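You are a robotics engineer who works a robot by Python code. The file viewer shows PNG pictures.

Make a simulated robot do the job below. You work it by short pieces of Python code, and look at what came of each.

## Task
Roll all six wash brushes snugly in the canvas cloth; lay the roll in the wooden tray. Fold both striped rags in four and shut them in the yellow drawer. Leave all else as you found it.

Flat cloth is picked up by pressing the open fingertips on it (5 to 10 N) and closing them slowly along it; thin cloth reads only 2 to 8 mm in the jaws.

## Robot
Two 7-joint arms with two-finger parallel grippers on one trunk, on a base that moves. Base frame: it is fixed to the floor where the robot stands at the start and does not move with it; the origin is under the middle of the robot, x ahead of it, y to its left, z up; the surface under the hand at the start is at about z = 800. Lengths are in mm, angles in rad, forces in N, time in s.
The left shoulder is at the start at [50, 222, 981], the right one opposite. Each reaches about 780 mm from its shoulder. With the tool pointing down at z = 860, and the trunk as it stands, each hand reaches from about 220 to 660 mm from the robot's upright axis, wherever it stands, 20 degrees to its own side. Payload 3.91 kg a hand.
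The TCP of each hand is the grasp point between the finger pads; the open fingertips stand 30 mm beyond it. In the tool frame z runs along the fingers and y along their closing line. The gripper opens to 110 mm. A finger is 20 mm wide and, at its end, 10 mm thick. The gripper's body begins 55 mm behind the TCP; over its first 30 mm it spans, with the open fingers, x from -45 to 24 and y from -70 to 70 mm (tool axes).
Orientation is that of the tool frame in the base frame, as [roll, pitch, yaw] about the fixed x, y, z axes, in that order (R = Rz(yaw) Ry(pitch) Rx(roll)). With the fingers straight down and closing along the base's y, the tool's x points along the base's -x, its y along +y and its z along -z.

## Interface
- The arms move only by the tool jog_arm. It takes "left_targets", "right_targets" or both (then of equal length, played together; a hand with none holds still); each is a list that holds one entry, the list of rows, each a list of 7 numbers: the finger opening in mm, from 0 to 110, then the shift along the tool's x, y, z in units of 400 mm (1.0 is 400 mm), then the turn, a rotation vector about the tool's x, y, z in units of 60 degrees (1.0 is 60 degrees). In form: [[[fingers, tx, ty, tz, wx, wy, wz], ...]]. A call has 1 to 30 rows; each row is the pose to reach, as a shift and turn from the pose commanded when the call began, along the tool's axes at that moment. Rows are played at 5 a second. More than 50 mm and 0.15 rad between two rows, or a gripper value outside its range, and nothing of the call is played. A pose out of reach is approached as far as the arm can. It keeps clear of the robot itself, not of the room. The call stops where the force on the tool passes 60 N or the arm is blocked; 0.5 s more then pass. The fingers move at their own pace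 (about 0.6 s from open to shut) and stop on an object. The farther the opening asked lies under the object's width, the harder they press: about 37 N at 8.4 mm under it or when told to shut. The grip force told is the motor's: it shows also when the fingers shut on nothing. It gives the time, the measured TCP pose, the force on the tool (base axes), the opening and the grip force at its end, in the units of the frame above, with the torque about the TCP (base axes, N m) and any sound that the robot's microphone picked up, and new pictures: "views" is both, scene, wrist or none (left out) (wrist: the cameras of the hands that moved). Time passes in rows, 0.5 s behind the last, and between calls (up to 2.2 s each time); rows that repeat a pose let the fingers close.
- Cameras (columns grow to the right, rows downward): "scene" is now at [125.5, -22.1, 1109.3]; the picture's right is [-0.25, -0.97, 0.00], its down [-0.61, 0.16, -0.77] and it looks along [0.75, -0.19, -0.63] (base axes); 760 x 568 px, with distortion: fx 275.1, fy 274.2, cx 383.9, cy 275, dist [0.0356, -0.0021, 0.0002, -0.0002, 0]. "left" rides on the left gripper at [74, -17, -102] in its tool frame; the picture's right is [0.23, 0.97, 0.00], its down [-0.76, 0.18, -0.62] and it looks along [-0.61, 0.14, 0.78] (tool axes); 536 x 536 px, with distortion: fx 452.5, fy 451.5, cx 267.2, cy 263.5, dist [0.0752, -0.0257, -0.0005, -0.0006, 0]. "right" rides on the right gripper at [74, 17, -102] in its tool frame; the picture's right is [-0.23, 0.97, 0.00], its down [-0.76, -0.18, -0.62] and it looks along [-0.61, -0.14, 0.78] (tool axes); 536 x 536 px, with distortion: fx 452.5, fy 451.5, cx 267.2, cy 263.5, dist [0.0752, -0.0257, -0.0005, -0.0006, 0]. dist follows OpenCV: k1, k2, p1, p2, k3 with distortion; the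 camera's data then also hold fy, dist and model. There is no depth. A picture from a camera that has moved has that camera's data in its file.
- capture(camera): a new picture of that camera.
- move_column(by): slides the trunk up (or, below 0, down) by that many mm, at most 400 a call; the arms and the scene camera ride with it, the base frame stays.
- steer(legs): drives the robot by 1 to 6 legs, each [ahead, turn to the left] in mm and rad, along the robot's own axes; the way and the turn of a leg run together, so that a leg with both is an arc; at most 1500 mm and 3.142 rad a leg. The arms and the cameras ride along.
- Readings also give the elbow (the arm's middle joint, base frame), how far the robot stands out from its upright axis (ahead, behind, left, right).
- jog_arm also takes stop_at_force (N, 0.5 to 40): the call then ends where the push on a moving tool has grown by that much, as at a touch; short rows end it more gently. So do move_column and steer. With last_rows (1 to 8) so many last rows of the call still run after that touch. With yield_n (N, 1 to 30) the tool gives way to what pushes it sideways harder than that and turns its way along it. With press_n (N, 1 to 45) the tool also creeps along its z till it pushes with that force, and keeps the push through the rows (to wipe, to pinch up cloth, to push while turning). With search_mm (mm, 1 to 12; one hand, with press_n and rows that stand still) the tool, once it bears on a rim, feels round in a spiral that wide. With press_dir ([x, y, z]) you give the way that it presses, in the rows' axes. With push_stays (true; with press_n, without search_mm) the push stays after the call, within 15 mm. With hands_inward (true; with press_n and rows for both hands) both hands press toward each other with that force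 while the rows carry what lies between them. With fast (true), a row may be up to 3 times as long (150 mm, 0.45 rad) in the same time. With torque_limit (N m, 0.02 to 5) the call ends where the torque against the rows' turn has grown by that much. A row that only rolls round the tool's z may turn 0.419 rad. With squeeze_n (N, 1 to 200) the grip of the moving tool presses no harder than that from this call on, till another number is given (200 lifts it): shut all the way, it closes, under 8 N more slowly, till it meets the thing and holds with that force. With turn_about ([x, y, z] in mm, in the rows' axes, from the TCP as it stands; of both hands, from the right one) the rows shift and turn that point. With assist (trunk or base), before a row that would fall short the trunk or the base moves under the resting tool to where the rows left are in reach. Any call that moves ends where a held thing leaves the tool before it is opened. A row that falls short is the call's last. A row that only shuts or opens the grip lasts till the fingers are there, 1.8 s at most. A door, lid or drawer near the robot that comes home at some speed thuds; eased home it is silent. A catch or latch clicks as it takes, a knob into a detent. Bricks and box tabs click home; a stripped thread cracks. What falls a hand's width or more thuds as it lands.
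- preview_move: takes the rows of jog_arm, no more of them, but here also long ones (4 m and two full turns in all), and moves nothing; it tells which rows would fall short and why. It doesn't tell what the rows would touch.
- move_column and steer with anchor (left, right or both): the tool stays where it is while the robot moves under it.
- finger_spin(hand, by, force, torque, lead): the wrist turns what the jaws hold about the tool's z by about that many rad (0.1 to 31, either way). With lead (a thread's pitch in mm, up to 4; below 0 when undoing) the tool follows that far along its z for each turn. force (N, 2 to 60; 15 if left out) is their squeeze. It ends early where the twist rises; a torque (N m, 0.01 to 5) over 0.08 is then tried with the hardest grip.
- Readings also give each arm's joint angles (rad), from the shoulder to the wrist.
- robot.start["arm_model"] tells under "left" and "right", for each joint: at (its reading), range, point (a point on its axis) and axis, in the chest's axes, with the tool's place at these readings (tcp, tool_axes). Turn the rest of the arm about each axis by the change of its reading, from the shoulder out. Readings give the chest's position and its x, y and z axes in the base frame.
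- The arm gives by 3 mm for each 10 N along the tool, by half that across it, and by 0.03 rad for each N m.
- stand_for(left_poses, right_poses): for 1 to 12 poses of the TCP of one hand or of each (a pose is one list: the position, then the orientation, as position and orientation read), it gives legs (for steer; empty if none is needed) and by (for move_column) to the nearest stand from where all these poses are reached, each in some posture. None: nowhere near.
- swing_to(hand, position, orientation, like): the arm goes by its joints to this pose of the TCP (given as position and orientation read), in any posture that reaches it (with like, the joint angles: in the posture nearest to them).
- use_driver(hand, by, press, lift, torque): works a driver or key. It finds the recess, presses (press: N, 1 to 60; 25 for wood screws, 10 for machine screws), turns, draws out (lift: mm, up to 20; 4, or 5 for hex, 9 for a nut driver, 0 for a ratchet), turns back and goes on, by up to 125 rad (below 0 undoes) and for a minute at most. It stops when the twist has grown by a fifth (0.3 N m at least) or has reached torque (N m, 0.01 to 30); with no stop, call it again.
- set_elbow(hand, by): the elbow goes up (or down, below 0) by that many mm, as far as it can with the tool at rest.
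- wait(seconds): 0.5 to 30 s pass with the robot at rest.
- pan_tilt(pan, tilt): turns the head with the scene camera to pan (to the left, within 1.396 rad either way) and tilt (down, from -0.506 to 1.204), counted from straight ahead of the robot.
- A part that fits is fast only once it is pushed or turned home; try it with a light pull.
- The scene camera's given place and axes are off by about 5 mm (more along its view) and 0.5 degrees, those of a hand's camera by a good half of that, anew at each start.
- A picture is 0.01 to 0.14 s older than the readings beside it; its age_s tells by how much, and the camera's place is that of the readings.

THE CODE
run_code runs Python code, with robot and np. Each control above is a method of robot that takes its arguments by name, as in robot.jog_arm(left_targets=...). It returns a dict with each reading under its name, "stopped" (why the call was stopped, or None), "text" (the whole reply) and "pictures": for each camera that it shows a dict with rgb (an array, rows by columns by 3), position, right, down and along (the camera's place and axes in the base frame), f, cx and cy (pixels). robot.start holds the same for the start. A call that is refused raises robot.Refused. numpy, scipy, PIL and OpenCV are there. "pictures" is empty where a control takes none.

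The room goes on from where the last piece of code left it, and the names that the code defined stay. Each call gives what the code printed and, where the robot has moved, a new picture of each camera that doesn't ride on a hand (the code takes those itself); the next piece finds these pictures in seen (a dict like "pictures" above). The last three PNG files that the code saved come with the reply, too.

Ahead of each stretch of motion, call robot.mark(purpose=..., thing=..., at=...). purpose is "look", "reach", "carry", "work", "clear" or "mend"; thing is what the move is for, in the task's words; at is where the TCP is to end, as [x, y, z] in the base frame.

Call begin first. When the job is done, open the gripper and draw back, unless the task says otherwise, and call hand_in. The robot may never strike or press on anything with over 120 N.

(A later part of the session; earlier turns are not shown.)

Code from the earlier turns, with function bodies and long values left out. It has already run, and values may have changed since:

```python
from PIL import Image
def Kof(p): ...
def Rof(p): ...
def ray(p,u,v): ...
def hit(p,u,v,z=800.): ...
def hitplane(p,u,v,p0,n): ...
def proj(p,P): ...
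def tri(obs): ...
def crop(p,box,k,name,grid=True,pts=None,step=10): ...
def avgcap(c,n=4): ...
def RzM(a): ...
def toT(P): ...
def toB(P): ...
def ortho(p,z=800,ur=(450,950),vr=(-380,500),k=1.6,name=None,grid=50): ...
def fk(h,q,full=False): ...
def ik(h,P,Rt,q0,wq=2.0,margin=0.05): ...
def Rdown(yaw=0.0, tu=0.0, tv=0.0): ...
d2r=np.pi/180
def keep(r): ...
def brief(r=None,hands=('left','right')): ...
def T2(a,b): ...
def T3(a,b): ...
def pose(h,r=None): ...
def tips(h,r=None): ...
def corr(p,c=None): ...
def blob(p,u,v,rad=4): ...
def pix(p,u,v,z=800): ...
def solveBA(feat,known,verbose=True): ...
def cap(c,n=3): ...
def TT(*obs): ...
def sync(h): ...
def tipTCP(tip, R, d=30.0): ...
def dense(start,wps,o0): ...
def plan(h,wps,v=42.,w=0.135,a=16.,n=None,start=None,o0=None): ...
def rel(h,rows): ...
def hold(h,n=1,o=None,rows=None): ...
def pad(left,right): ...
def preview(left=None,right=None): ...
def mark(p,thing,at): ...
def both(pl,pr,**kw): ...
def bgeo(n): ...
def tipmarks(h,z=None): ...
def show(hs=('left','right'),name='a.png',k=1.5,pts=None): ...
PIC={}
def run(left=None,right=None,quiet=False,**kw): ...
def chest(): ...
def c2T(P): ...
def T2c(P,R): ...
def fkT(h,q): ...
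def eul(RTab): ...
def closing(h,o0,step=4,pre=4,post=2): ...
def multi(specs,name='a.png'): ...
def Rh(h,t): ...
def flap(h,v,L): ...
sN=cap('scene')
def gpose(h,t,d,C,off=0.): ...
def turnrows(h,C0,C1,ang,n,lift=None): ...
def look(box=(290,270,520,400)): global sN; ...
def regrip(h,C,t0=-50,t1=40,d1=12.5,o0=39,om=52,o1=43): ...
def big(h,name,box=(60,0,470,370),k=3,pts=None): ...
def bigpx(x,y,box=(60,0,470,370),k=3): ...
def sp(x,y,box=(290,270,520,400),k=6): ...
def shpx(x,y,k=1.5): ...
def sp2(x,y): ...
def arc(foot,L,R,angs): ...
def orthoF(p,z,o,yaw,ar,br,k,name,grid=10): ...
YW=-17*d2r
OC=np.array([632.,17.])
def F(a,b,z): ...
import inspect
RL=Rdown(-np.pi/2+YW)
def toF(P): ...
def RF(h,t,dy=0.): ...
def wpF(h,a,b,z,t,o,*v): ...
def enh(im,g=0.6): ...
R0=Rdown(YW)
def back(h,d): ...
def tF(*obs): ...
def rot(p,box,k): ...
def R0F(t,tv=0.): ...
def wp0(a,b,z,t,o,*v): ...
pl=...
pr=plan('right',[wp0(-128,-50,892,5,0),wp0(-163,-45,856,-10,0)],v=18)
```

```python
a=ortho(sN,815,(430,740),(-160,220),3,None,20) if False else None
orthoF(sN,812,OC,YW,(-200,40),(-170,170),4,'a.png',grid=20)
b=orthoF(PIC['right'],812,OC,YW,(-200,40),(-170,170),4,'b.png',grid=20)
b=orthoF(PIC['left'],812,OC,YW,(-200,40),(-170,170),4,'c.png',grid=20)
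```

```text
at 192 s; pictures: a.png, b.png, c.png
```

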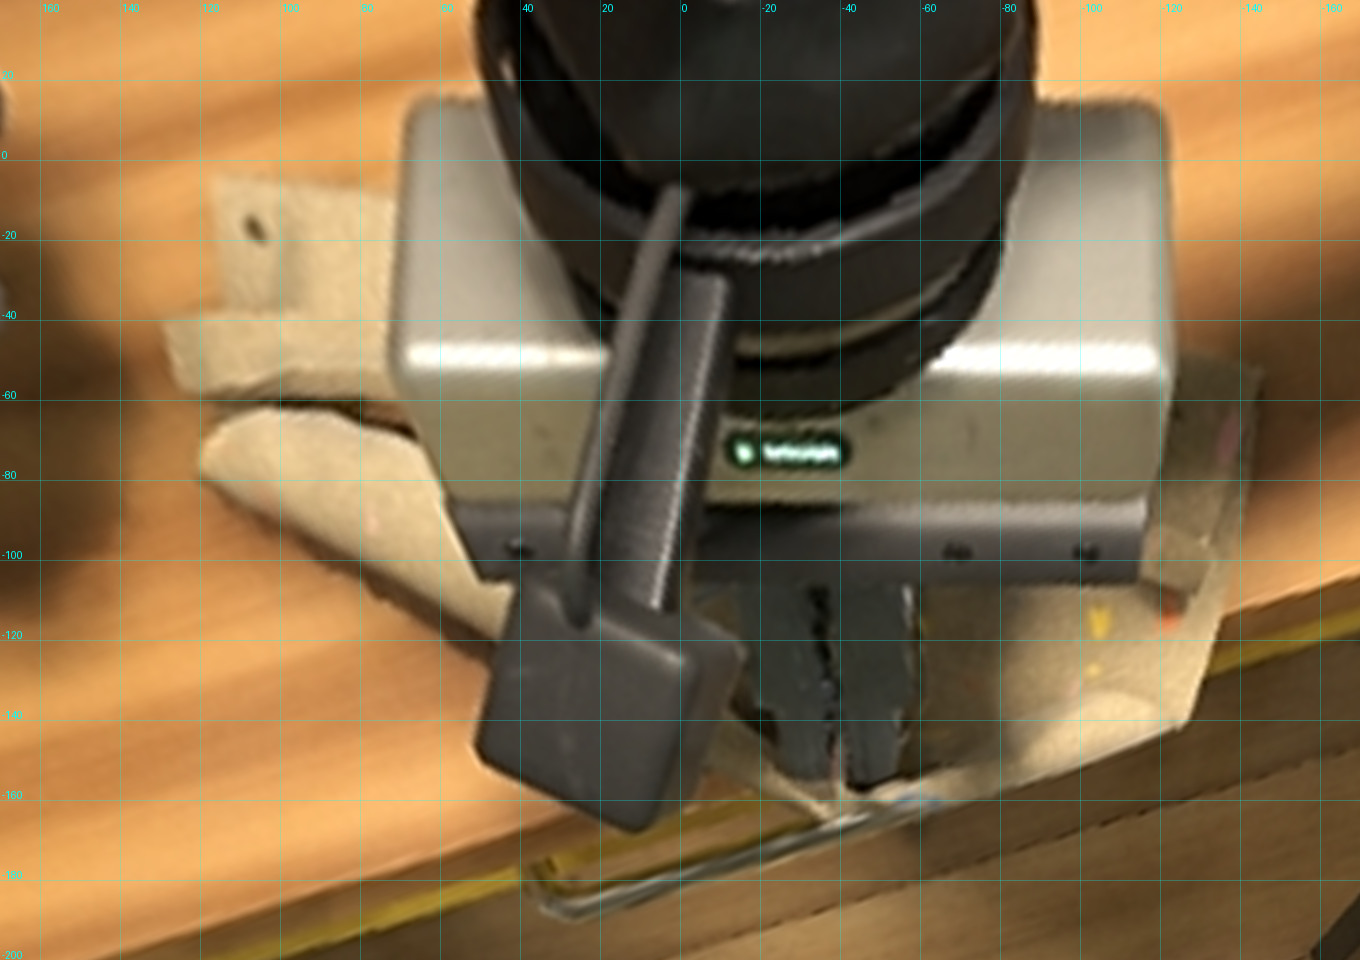

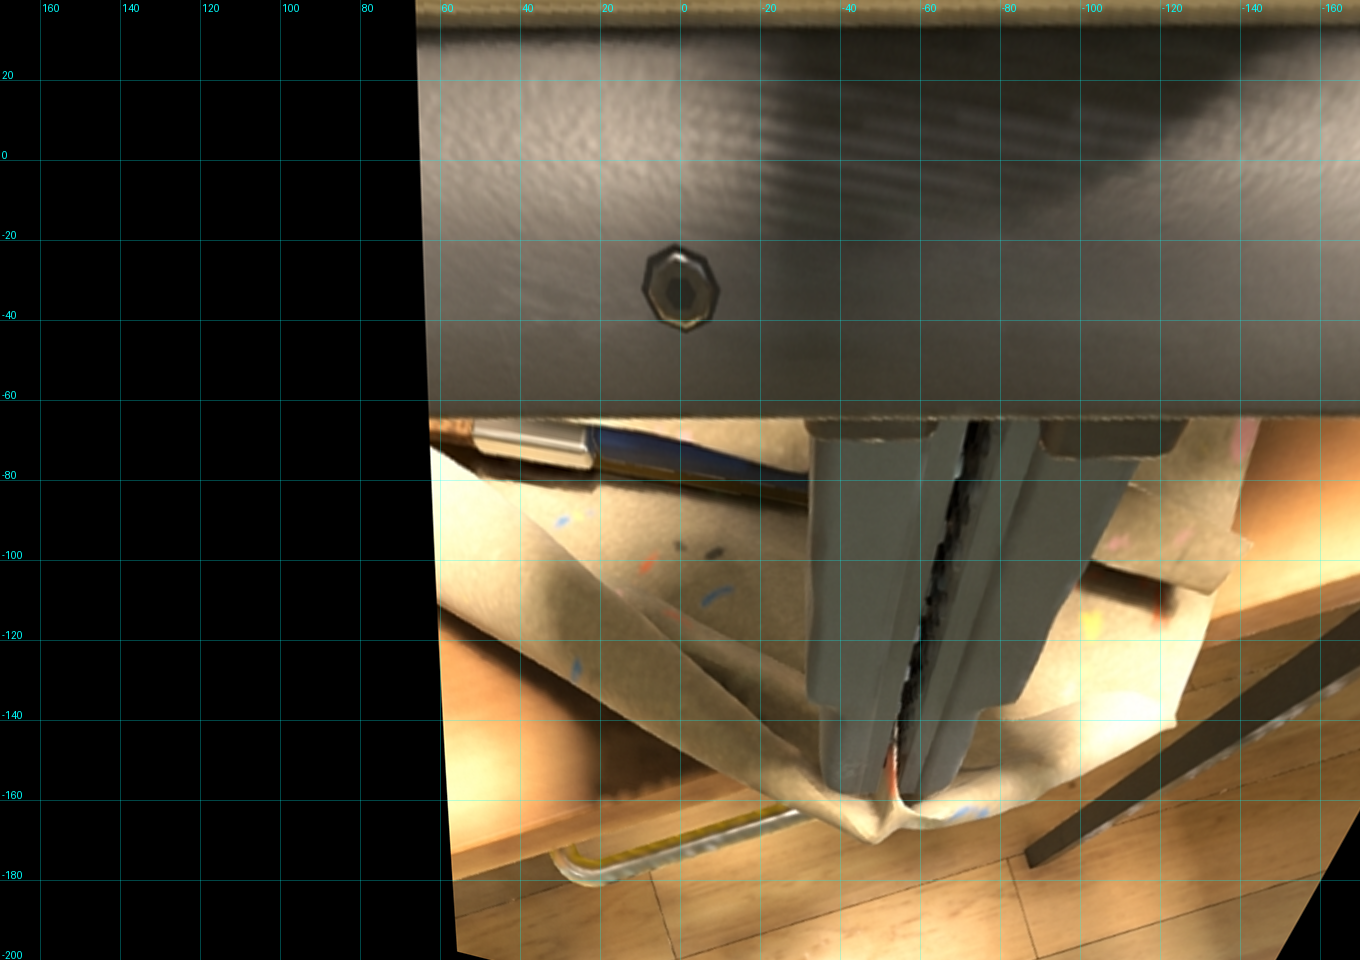

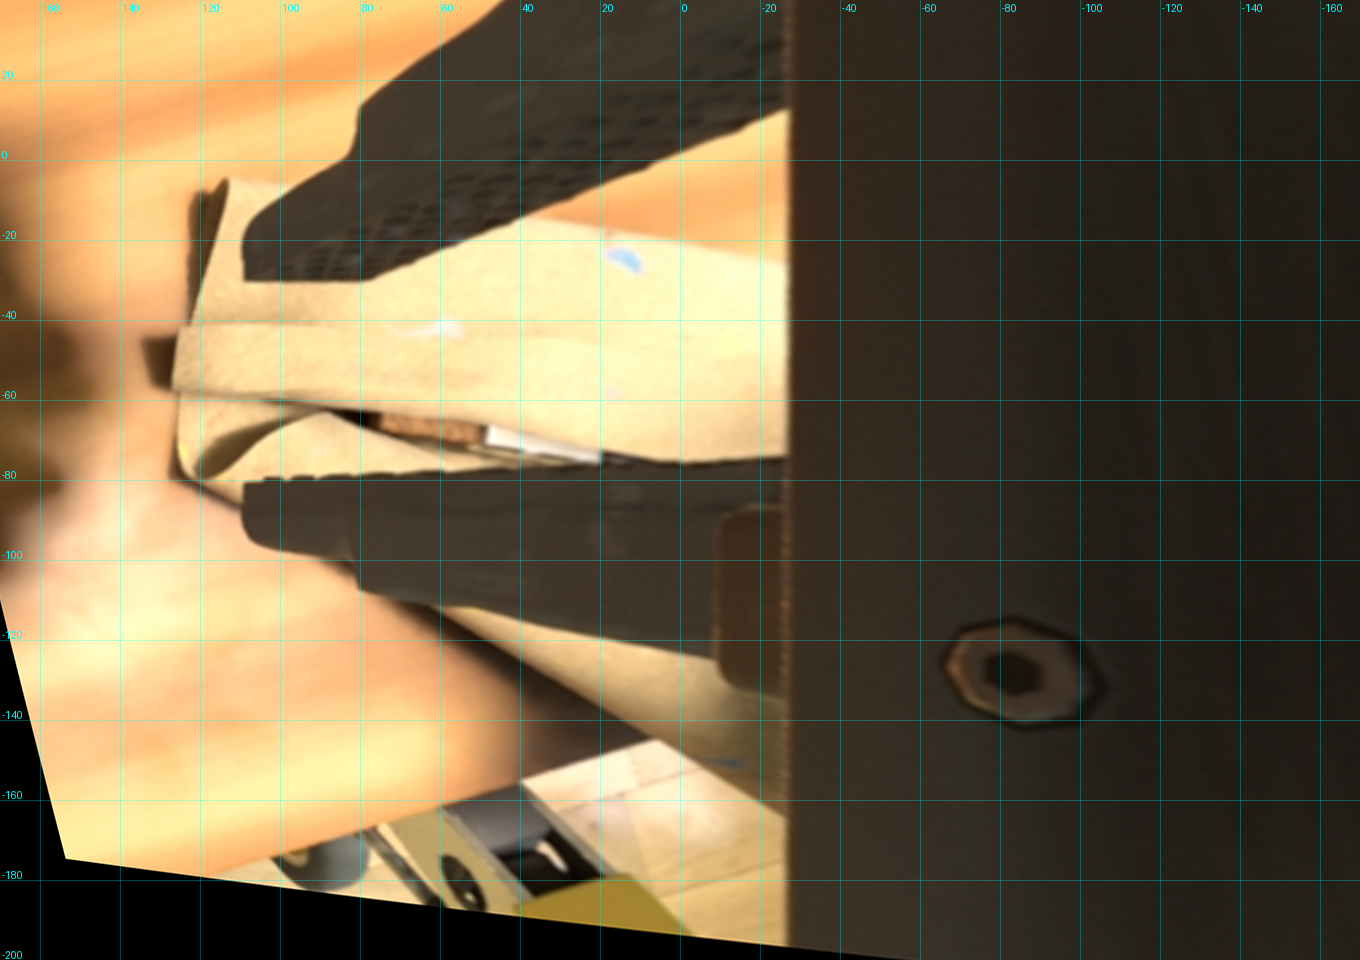

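```python
mark('mend','canvas cloth',F(-57,-5,870))
run(right=hold('right',1,24),quiet=True)
RB=Rdown(-np.pi/2+YW-10*d2r)
pr=plan('right',[(F(-160,-50,915),R0F(-5),24),(np.array([500,-110,950.]),Rdown(35*d2r),32),(np.array([530,-135,950.]),Rdown(np.pi/2),32)])
pl=hold('left',6)+plan('left',[(F(-58,40,900),RB,74),(F(-57,-5,872),RB,74)])
preview(left=pl,right=pr)
run(left=pl,right=pr)
look((290,280,520,450))
orthoF(PIC['left'],812,OC,YW,(-150,20),(-90,110),5,'c.png',grid=10);
```

```text
18 rows: every row is in reach
t 196.3 stopped None base [205.0, -13.5, -0.263] chest z 1091.6 {}
  left T [575.8  29.  872.3] w 74.4 gf 0.1 F [ 0.9  0.5 -0.1] q [ 1.52  0.25 -1.61  1.77  1.51 -1.53 -0.51]
  right T [ 531.1 -134.4  950.3] w 32.2 gf 0.1 F [-1.6 -0.9  0.2] q [ 1.52  0.91 -1.32  2.24  1.68 -1.75 -0.24]
at 196 s; pictures: scene, a.png, b.png, c.png
```

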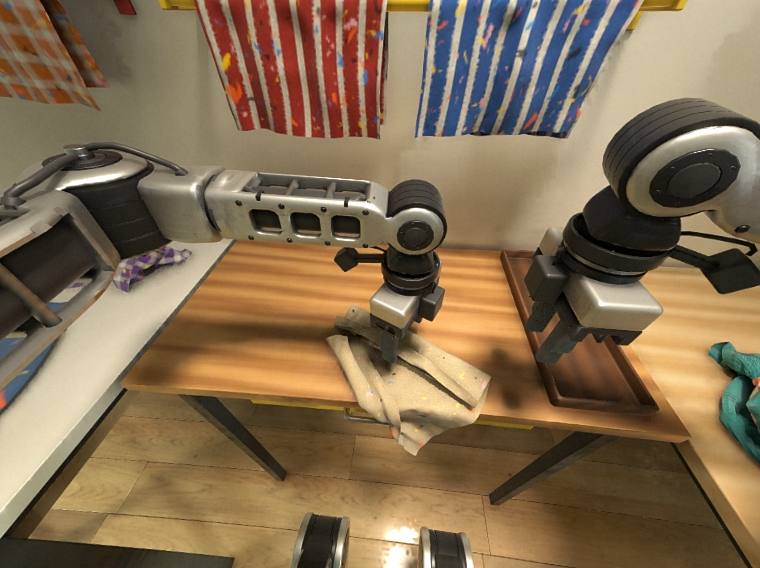

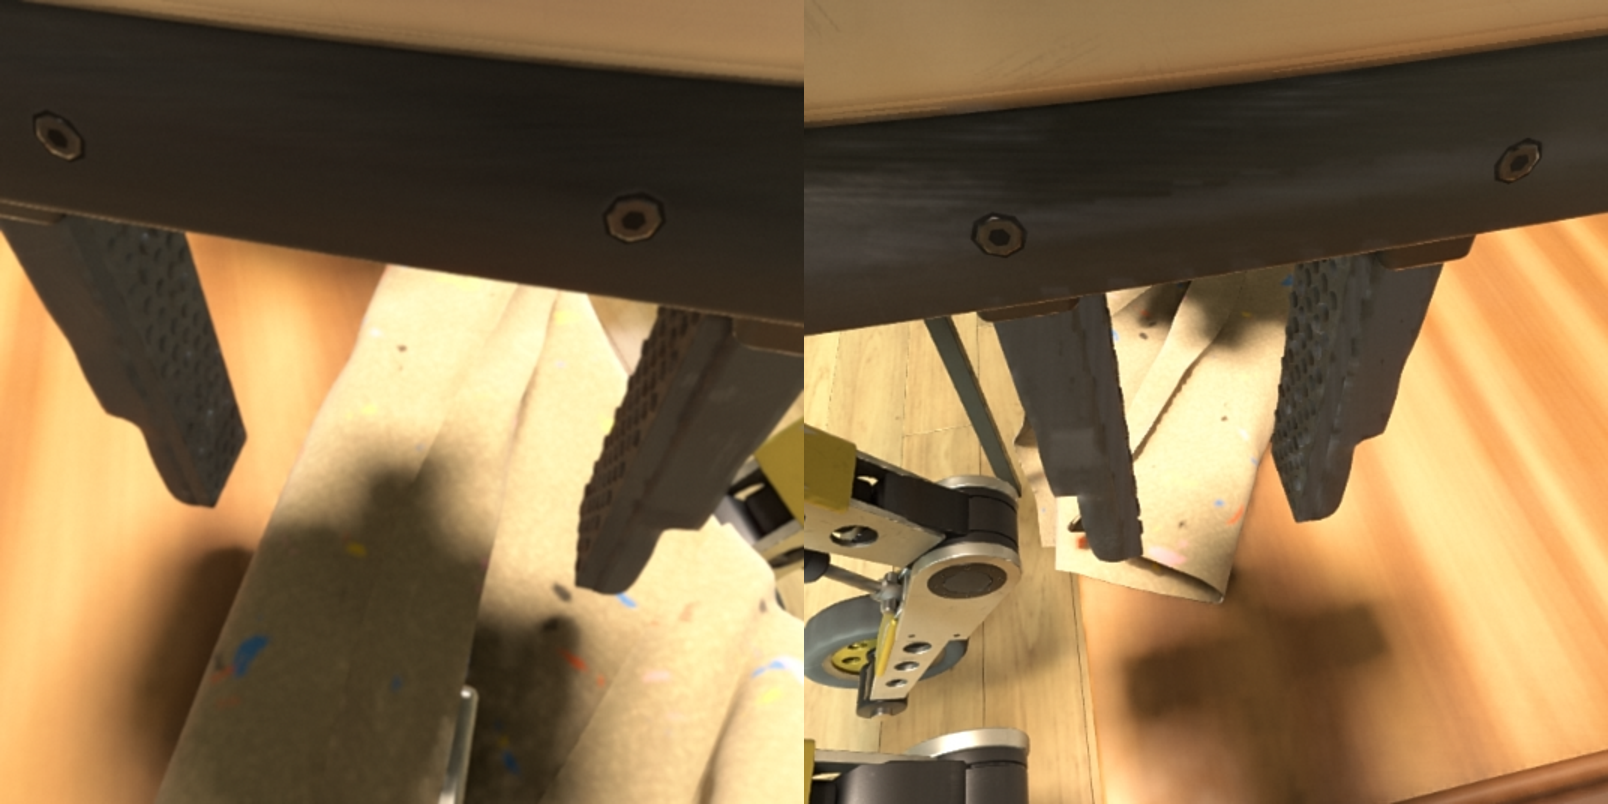

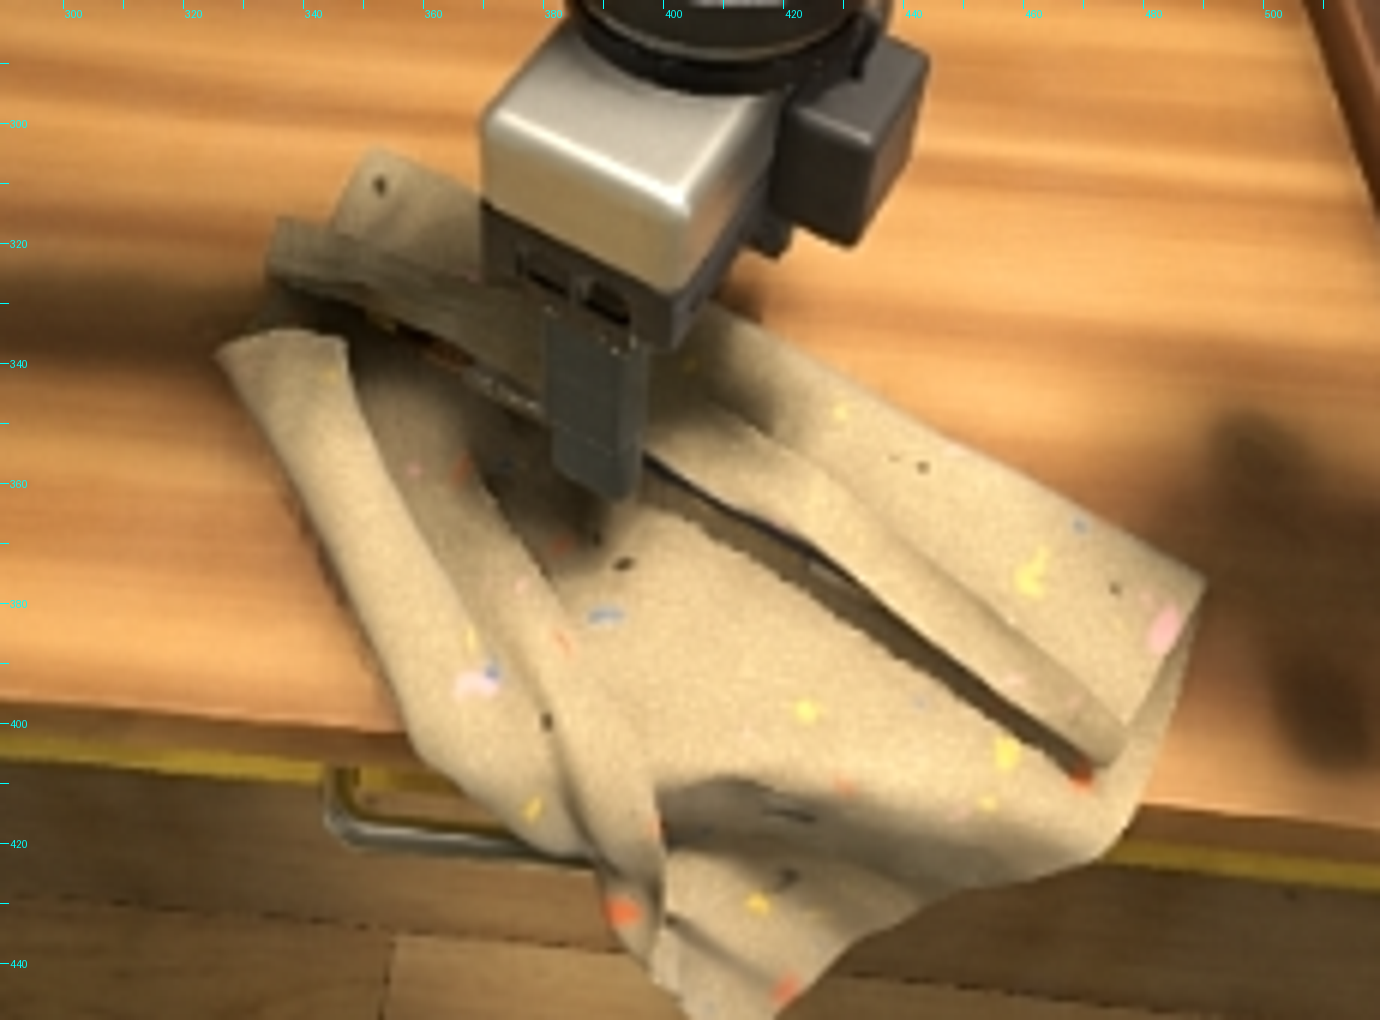

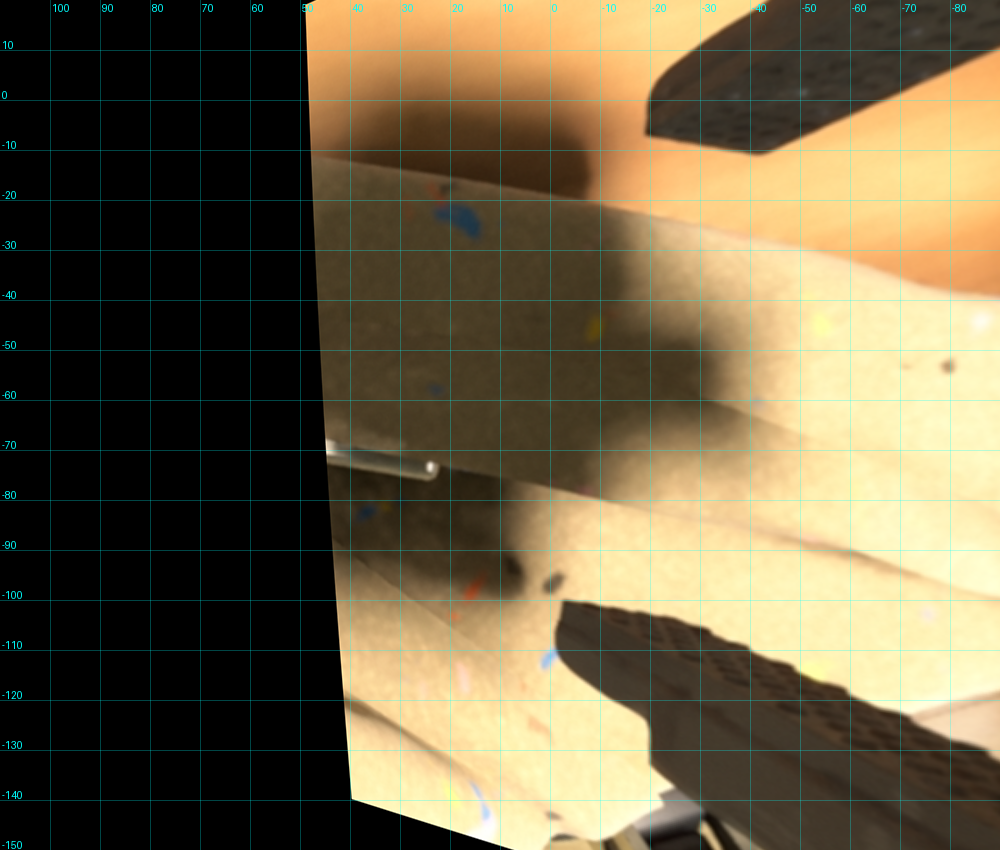

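```python
pl=plan('left',[(F(-53,-7,850),RB,74),(F(-53,-7,833.2),RB,74,8)],v=16)
mark('mend','canvas cloth',F(-53,-7,833.2))
run(left=pl,quiet=True)
run(left=hold('left',1,0),squeeze_n=14)
look((290,280,520,450))
```

```text
t 200.2 stopped None base [205.1, -13.5, -0.263] chest z 1091.7 {}
  left T [579.9  25.7 834.2] w 44.6 gf 11.4 F [2.3 0.1 3.7] q [ 1.45  0.23 -1.66  1.73  1.43 -1.47 -0.52]
at 200 s; pictures: scene, a.png, b.png
```

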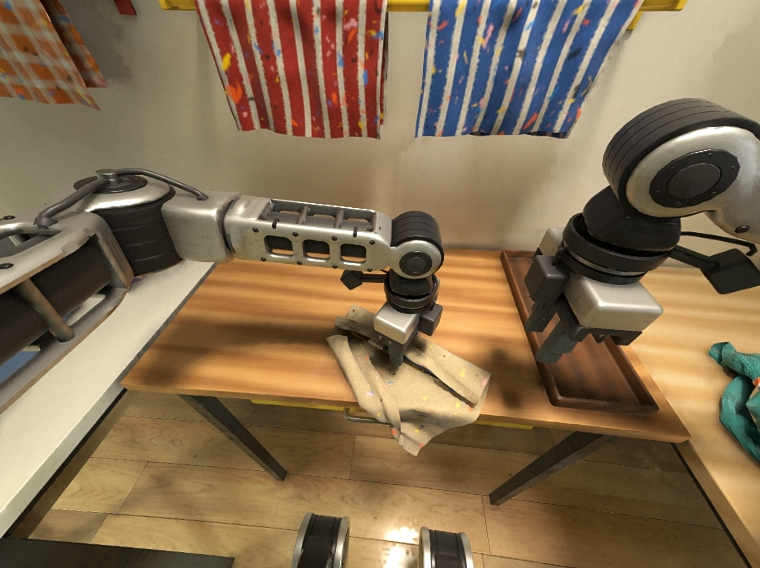

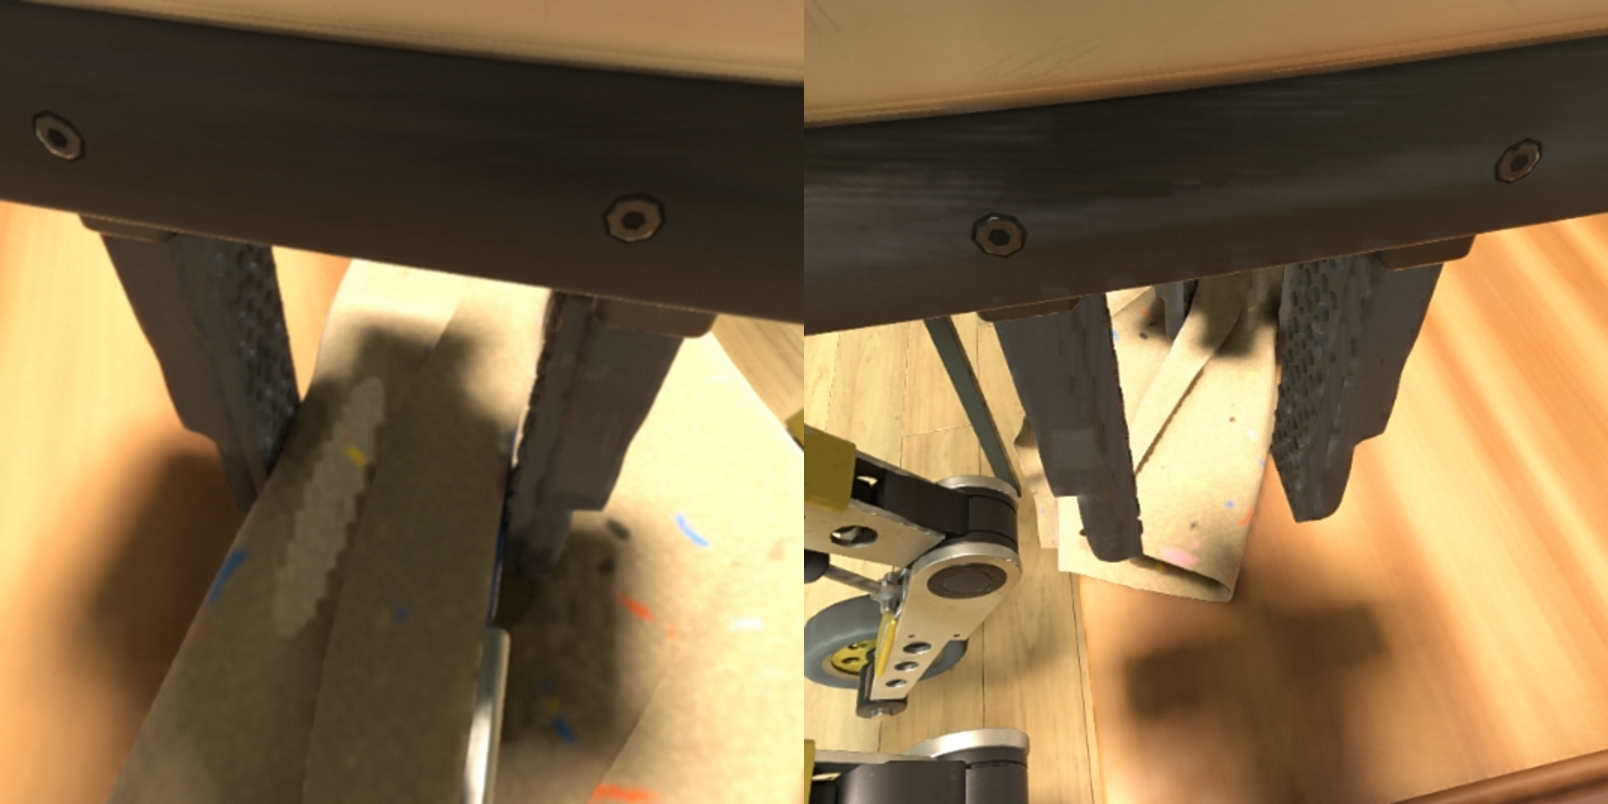

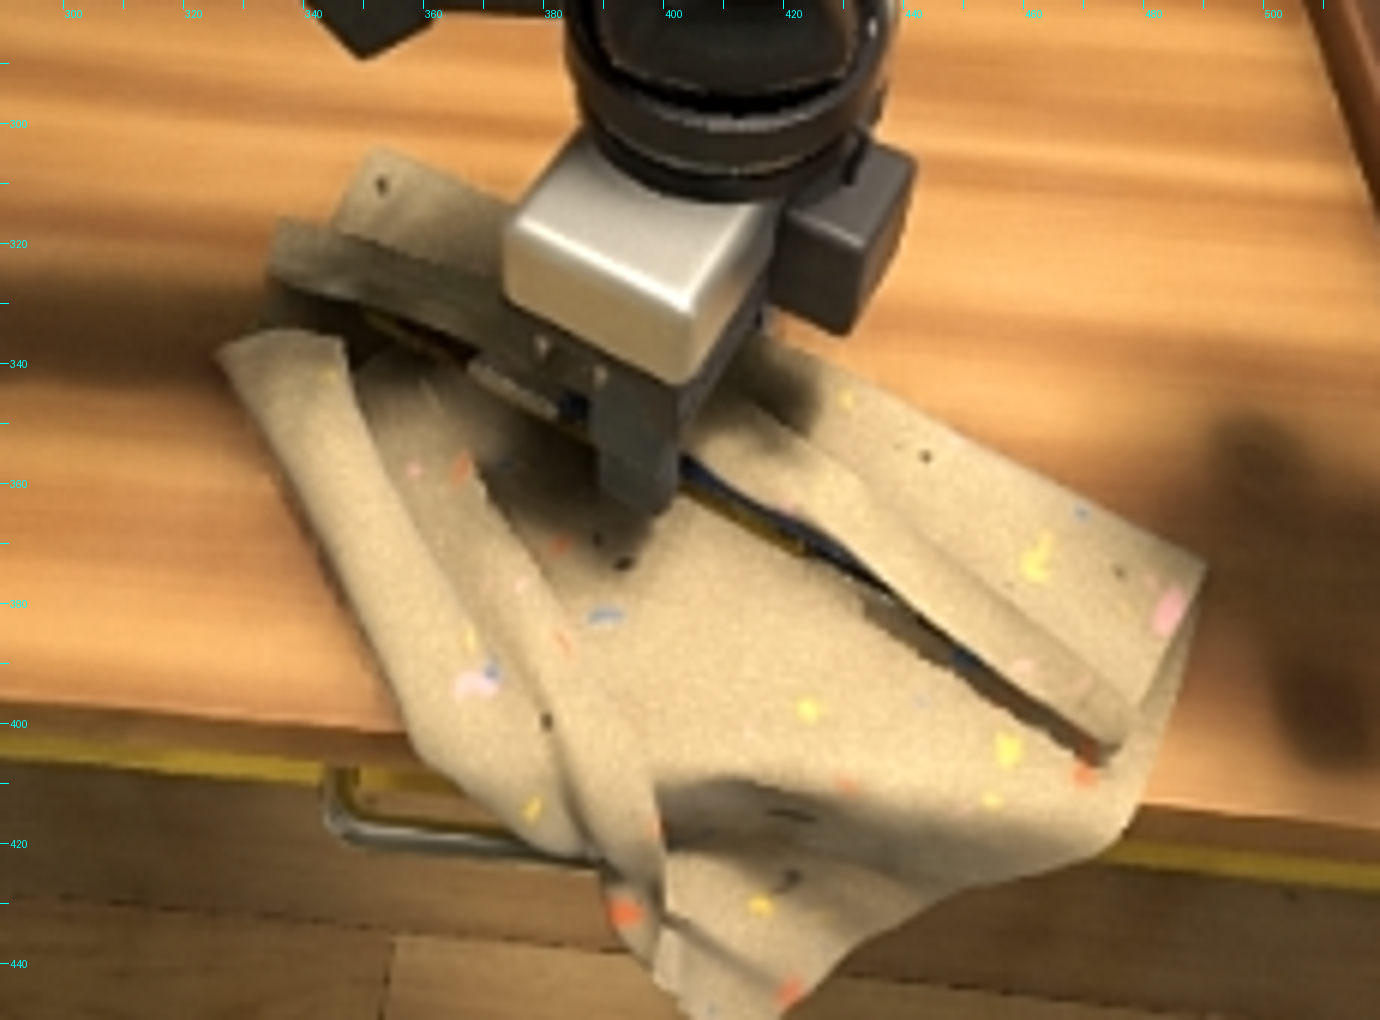

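```python
Ry=lambda d: Rdown(-np.pi/2+d*d2r)
pl=plan('left',[((575,45,834.6),Ry(-24),0),((545,115,834.6),Ry(-10),0),((508,150,834.6),Ry(0),0)],v=16)
preview(left=pl)
mark('mend','canvas cloth',pl[-1][0])
run(left=pl)
look((220,300,450,470))
```

```text
10 rows: every row is in reach
t 202.7 stopped None base [205.0, -13.5, -0.263] chest z 1093.0 {}
  left T [509.3 150.7 835.4] w 44.3 gf 11.5 F [ 7.2 -1.   2.2] q [ 1.42  0.7  -1.69  2.25  1.34 -1.48  0.01]
at 204 s; pictures: scene, a.png, b.png
```

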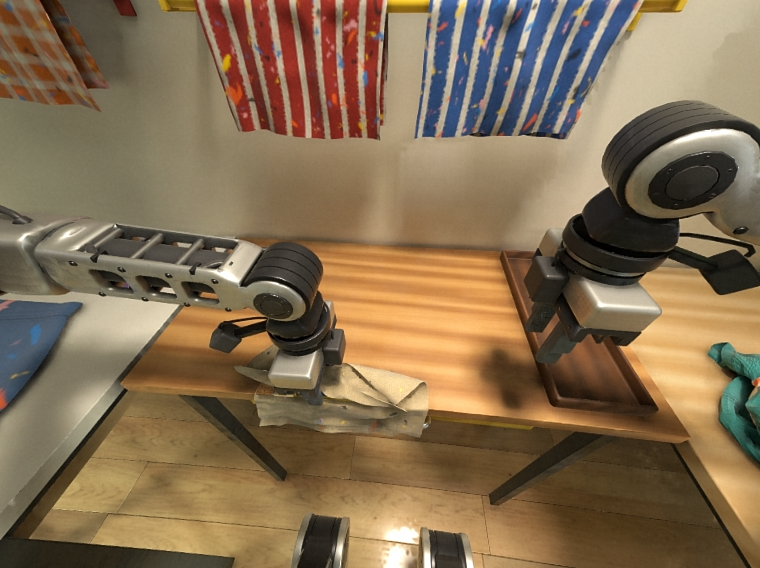

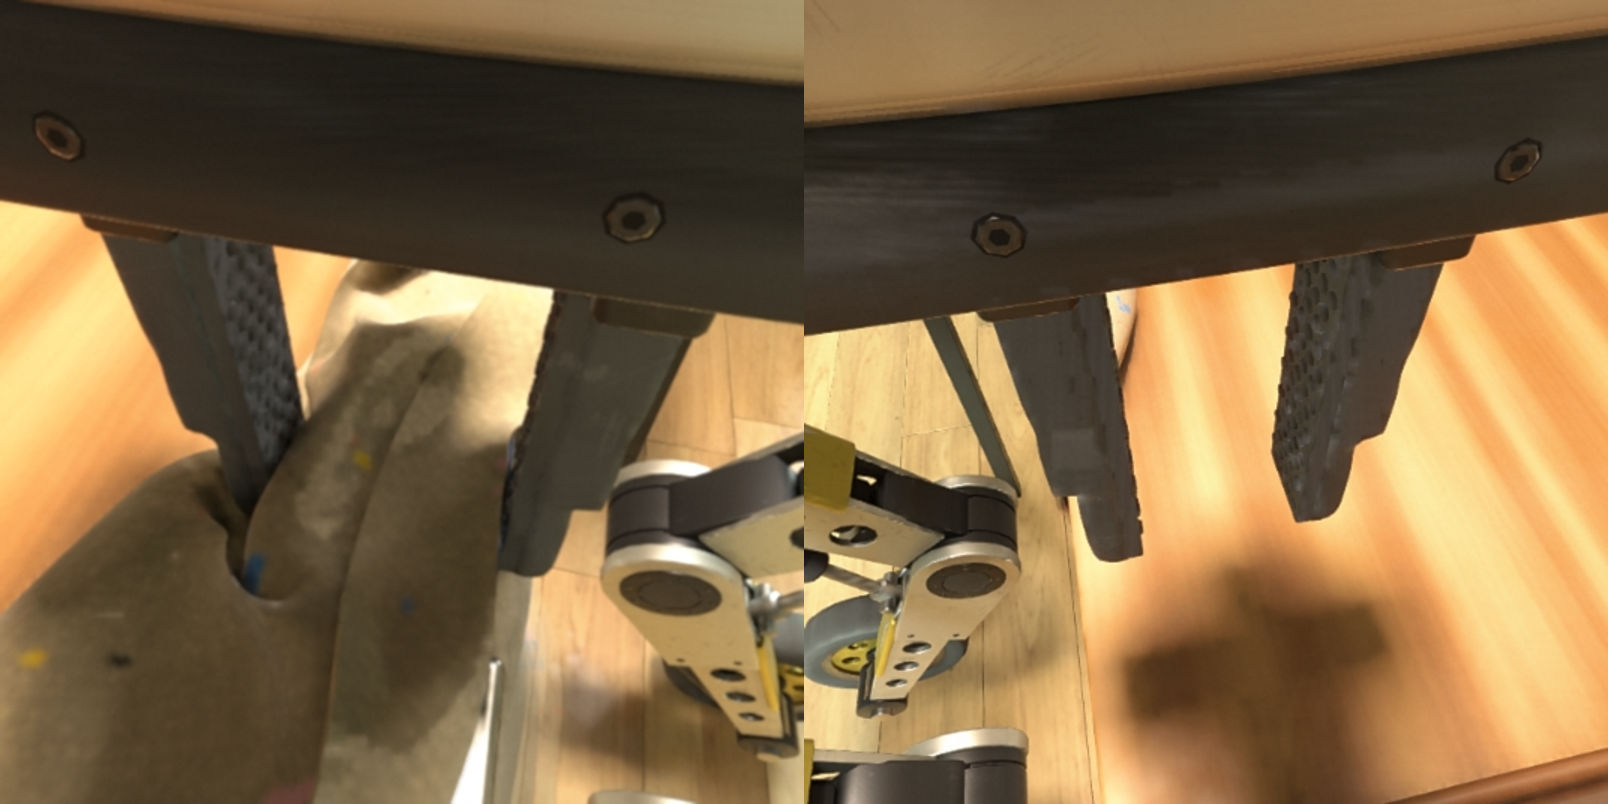

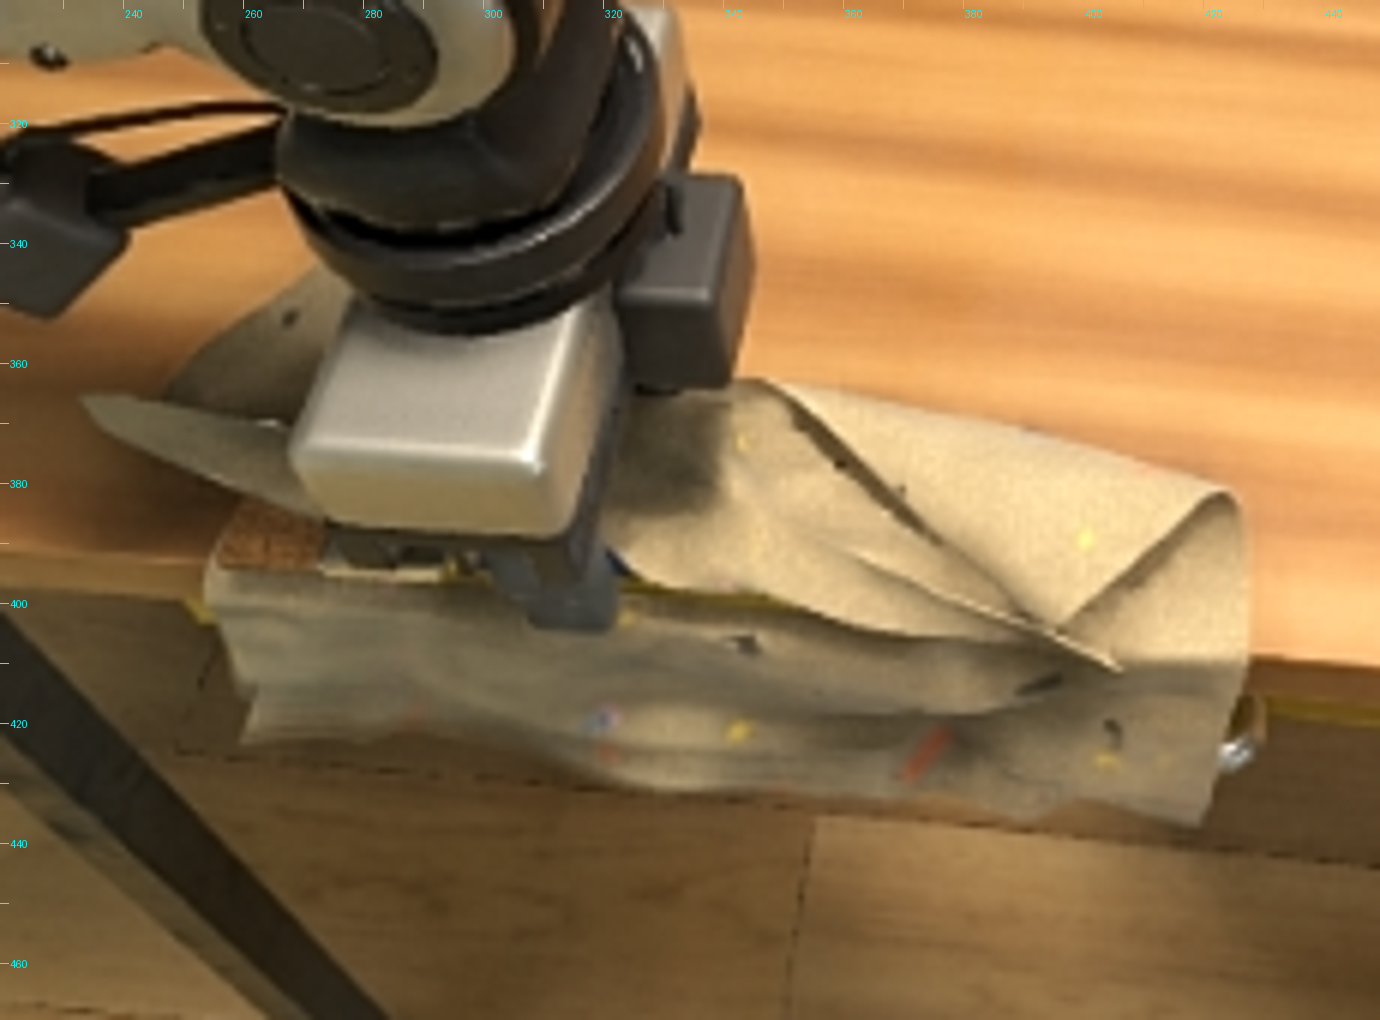

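```python
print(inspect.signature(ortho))
ortho(sN,810,(430,620),(-30,320),4,'a.png',20)
ortho(PIC['left'],812,(430,620),(100,320),5,'b.png',20)
Image.fromarray(np.hstack([enh(Image.fromarray(PIC['left']['rgb']).rotate(180).resize((900,900),Image.BICUBIC)),np.array(Image.fromarray(PIC['right']['rgb']).rotate(180).crop((100,150,400,450)).resize((900,900),Image.BICUBIC))])).save('c.png')
```

```text
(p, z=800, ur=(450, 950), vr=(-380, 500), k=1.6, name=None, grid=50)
at 204 s; pictures: a.png, b.png, c.png
```

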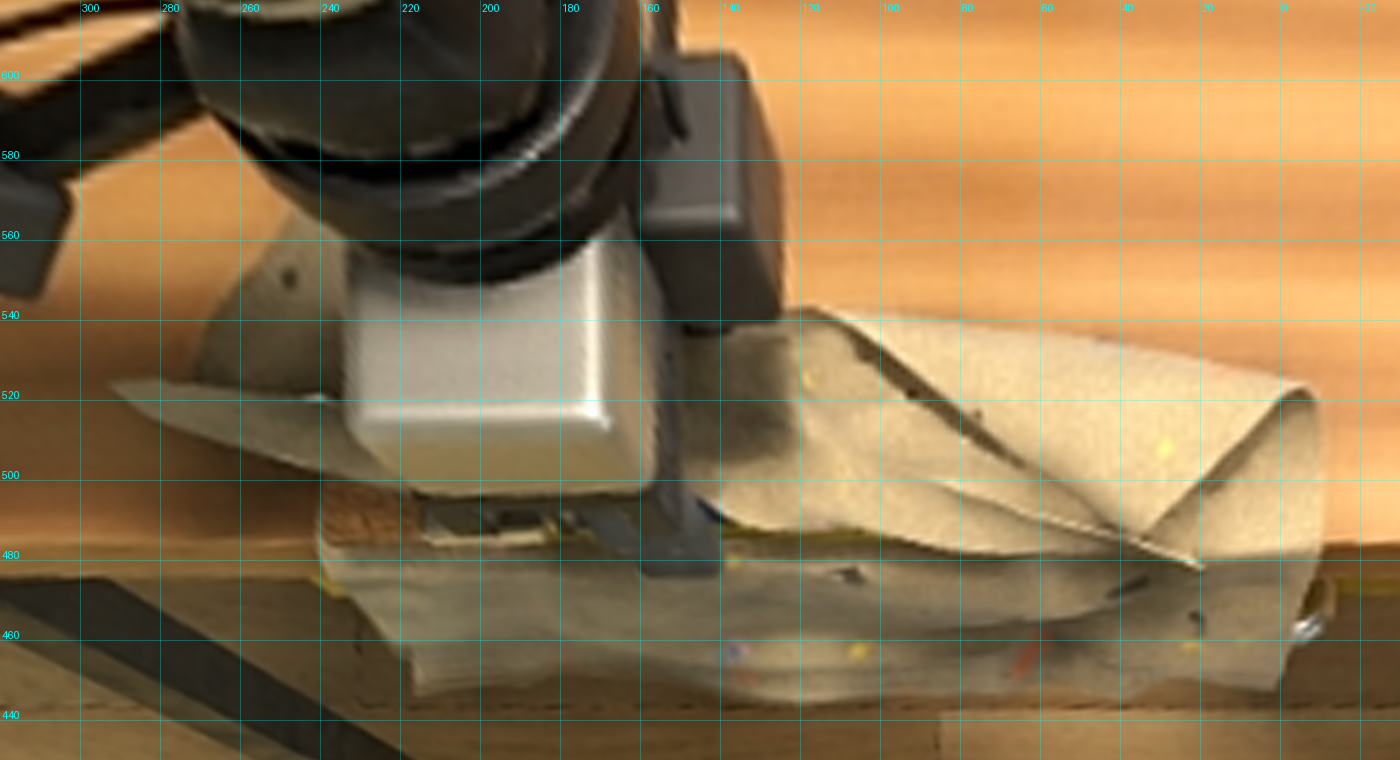

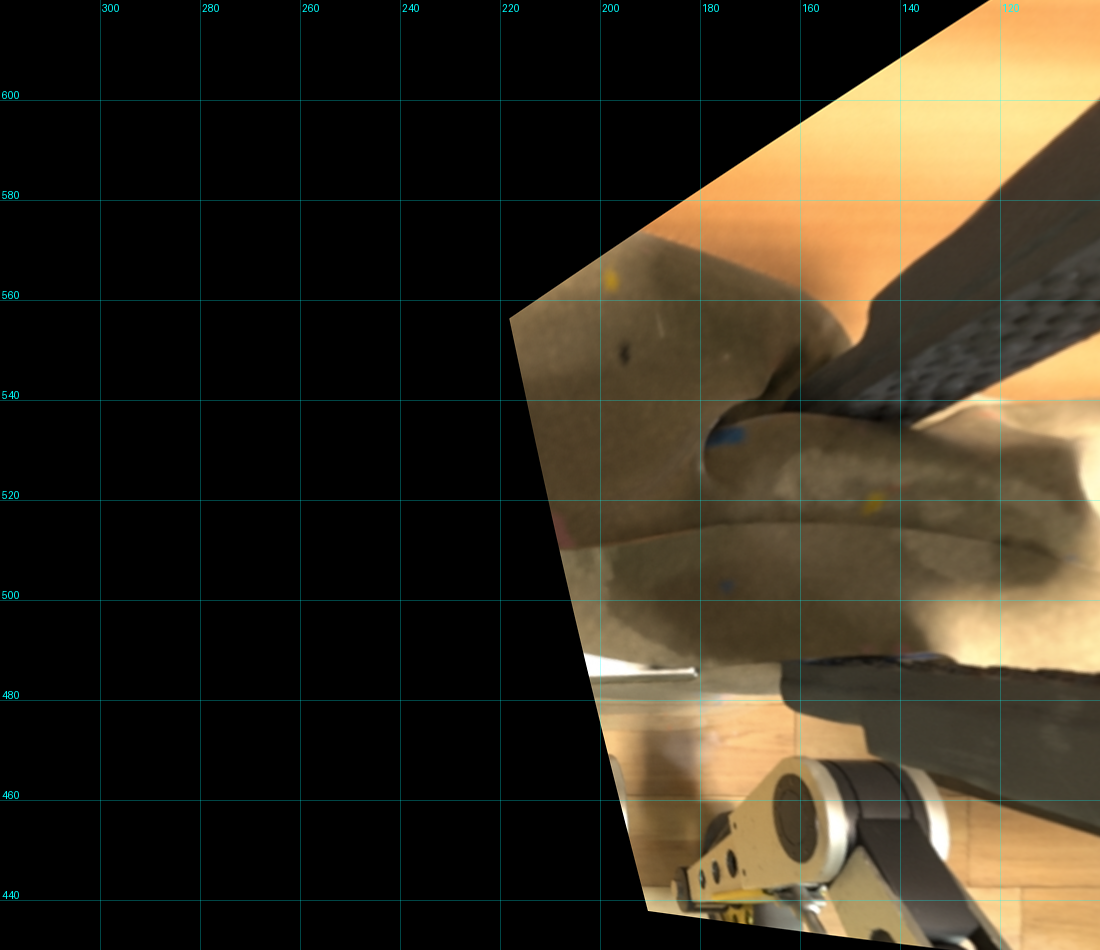

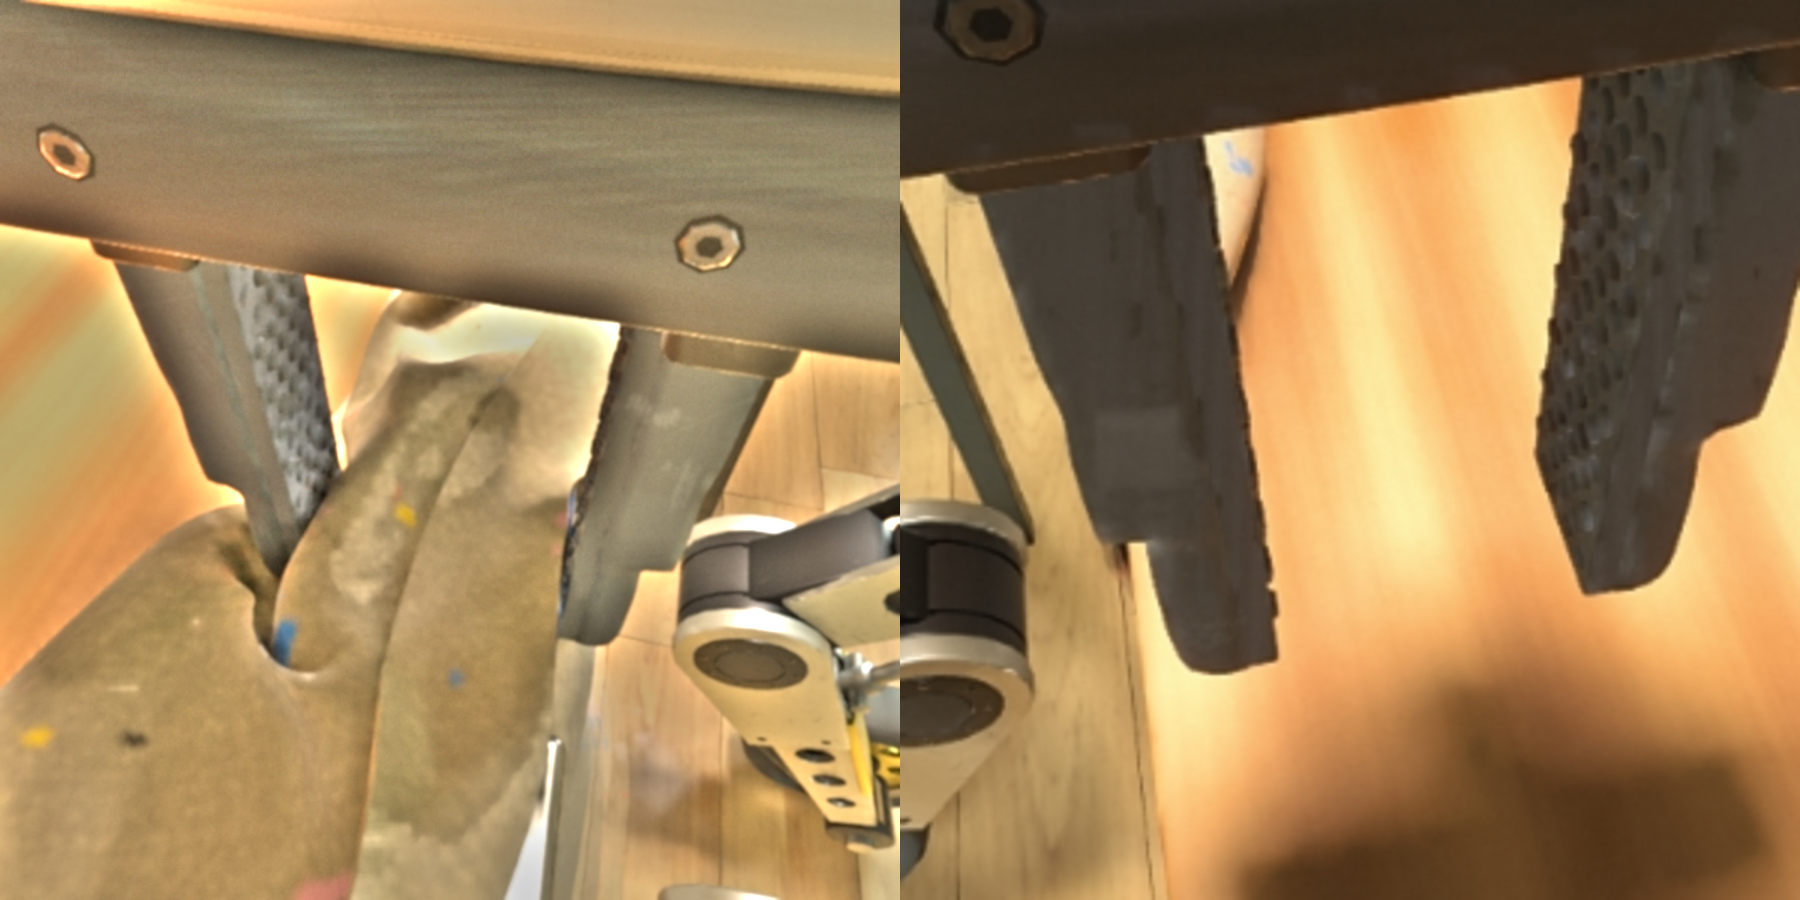

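```python
pl=plan('left',[((526,116,834.2),Ry(-6),0)],v=10)
mark('mend','canvas cloth',pl[-1][0])
run(left=pl)
look((220,300,450,470))
ortho(sN,810,(430,620),(-60,290),4,'c.png',20);
```

```text
t 205.2 stopped None base [205.0, -13.6, -0.263] chest z 1093.0 {}
  left T [528.3 117.  834.9] w 44.3 gf 12.0 F [5.7 0.4 2.3] q [ 1.43  0.56 -1.67  2.13  1.36 -1.48 -0.09]
at 206 s; pictures: scene, a.png, b.png, c.png
```

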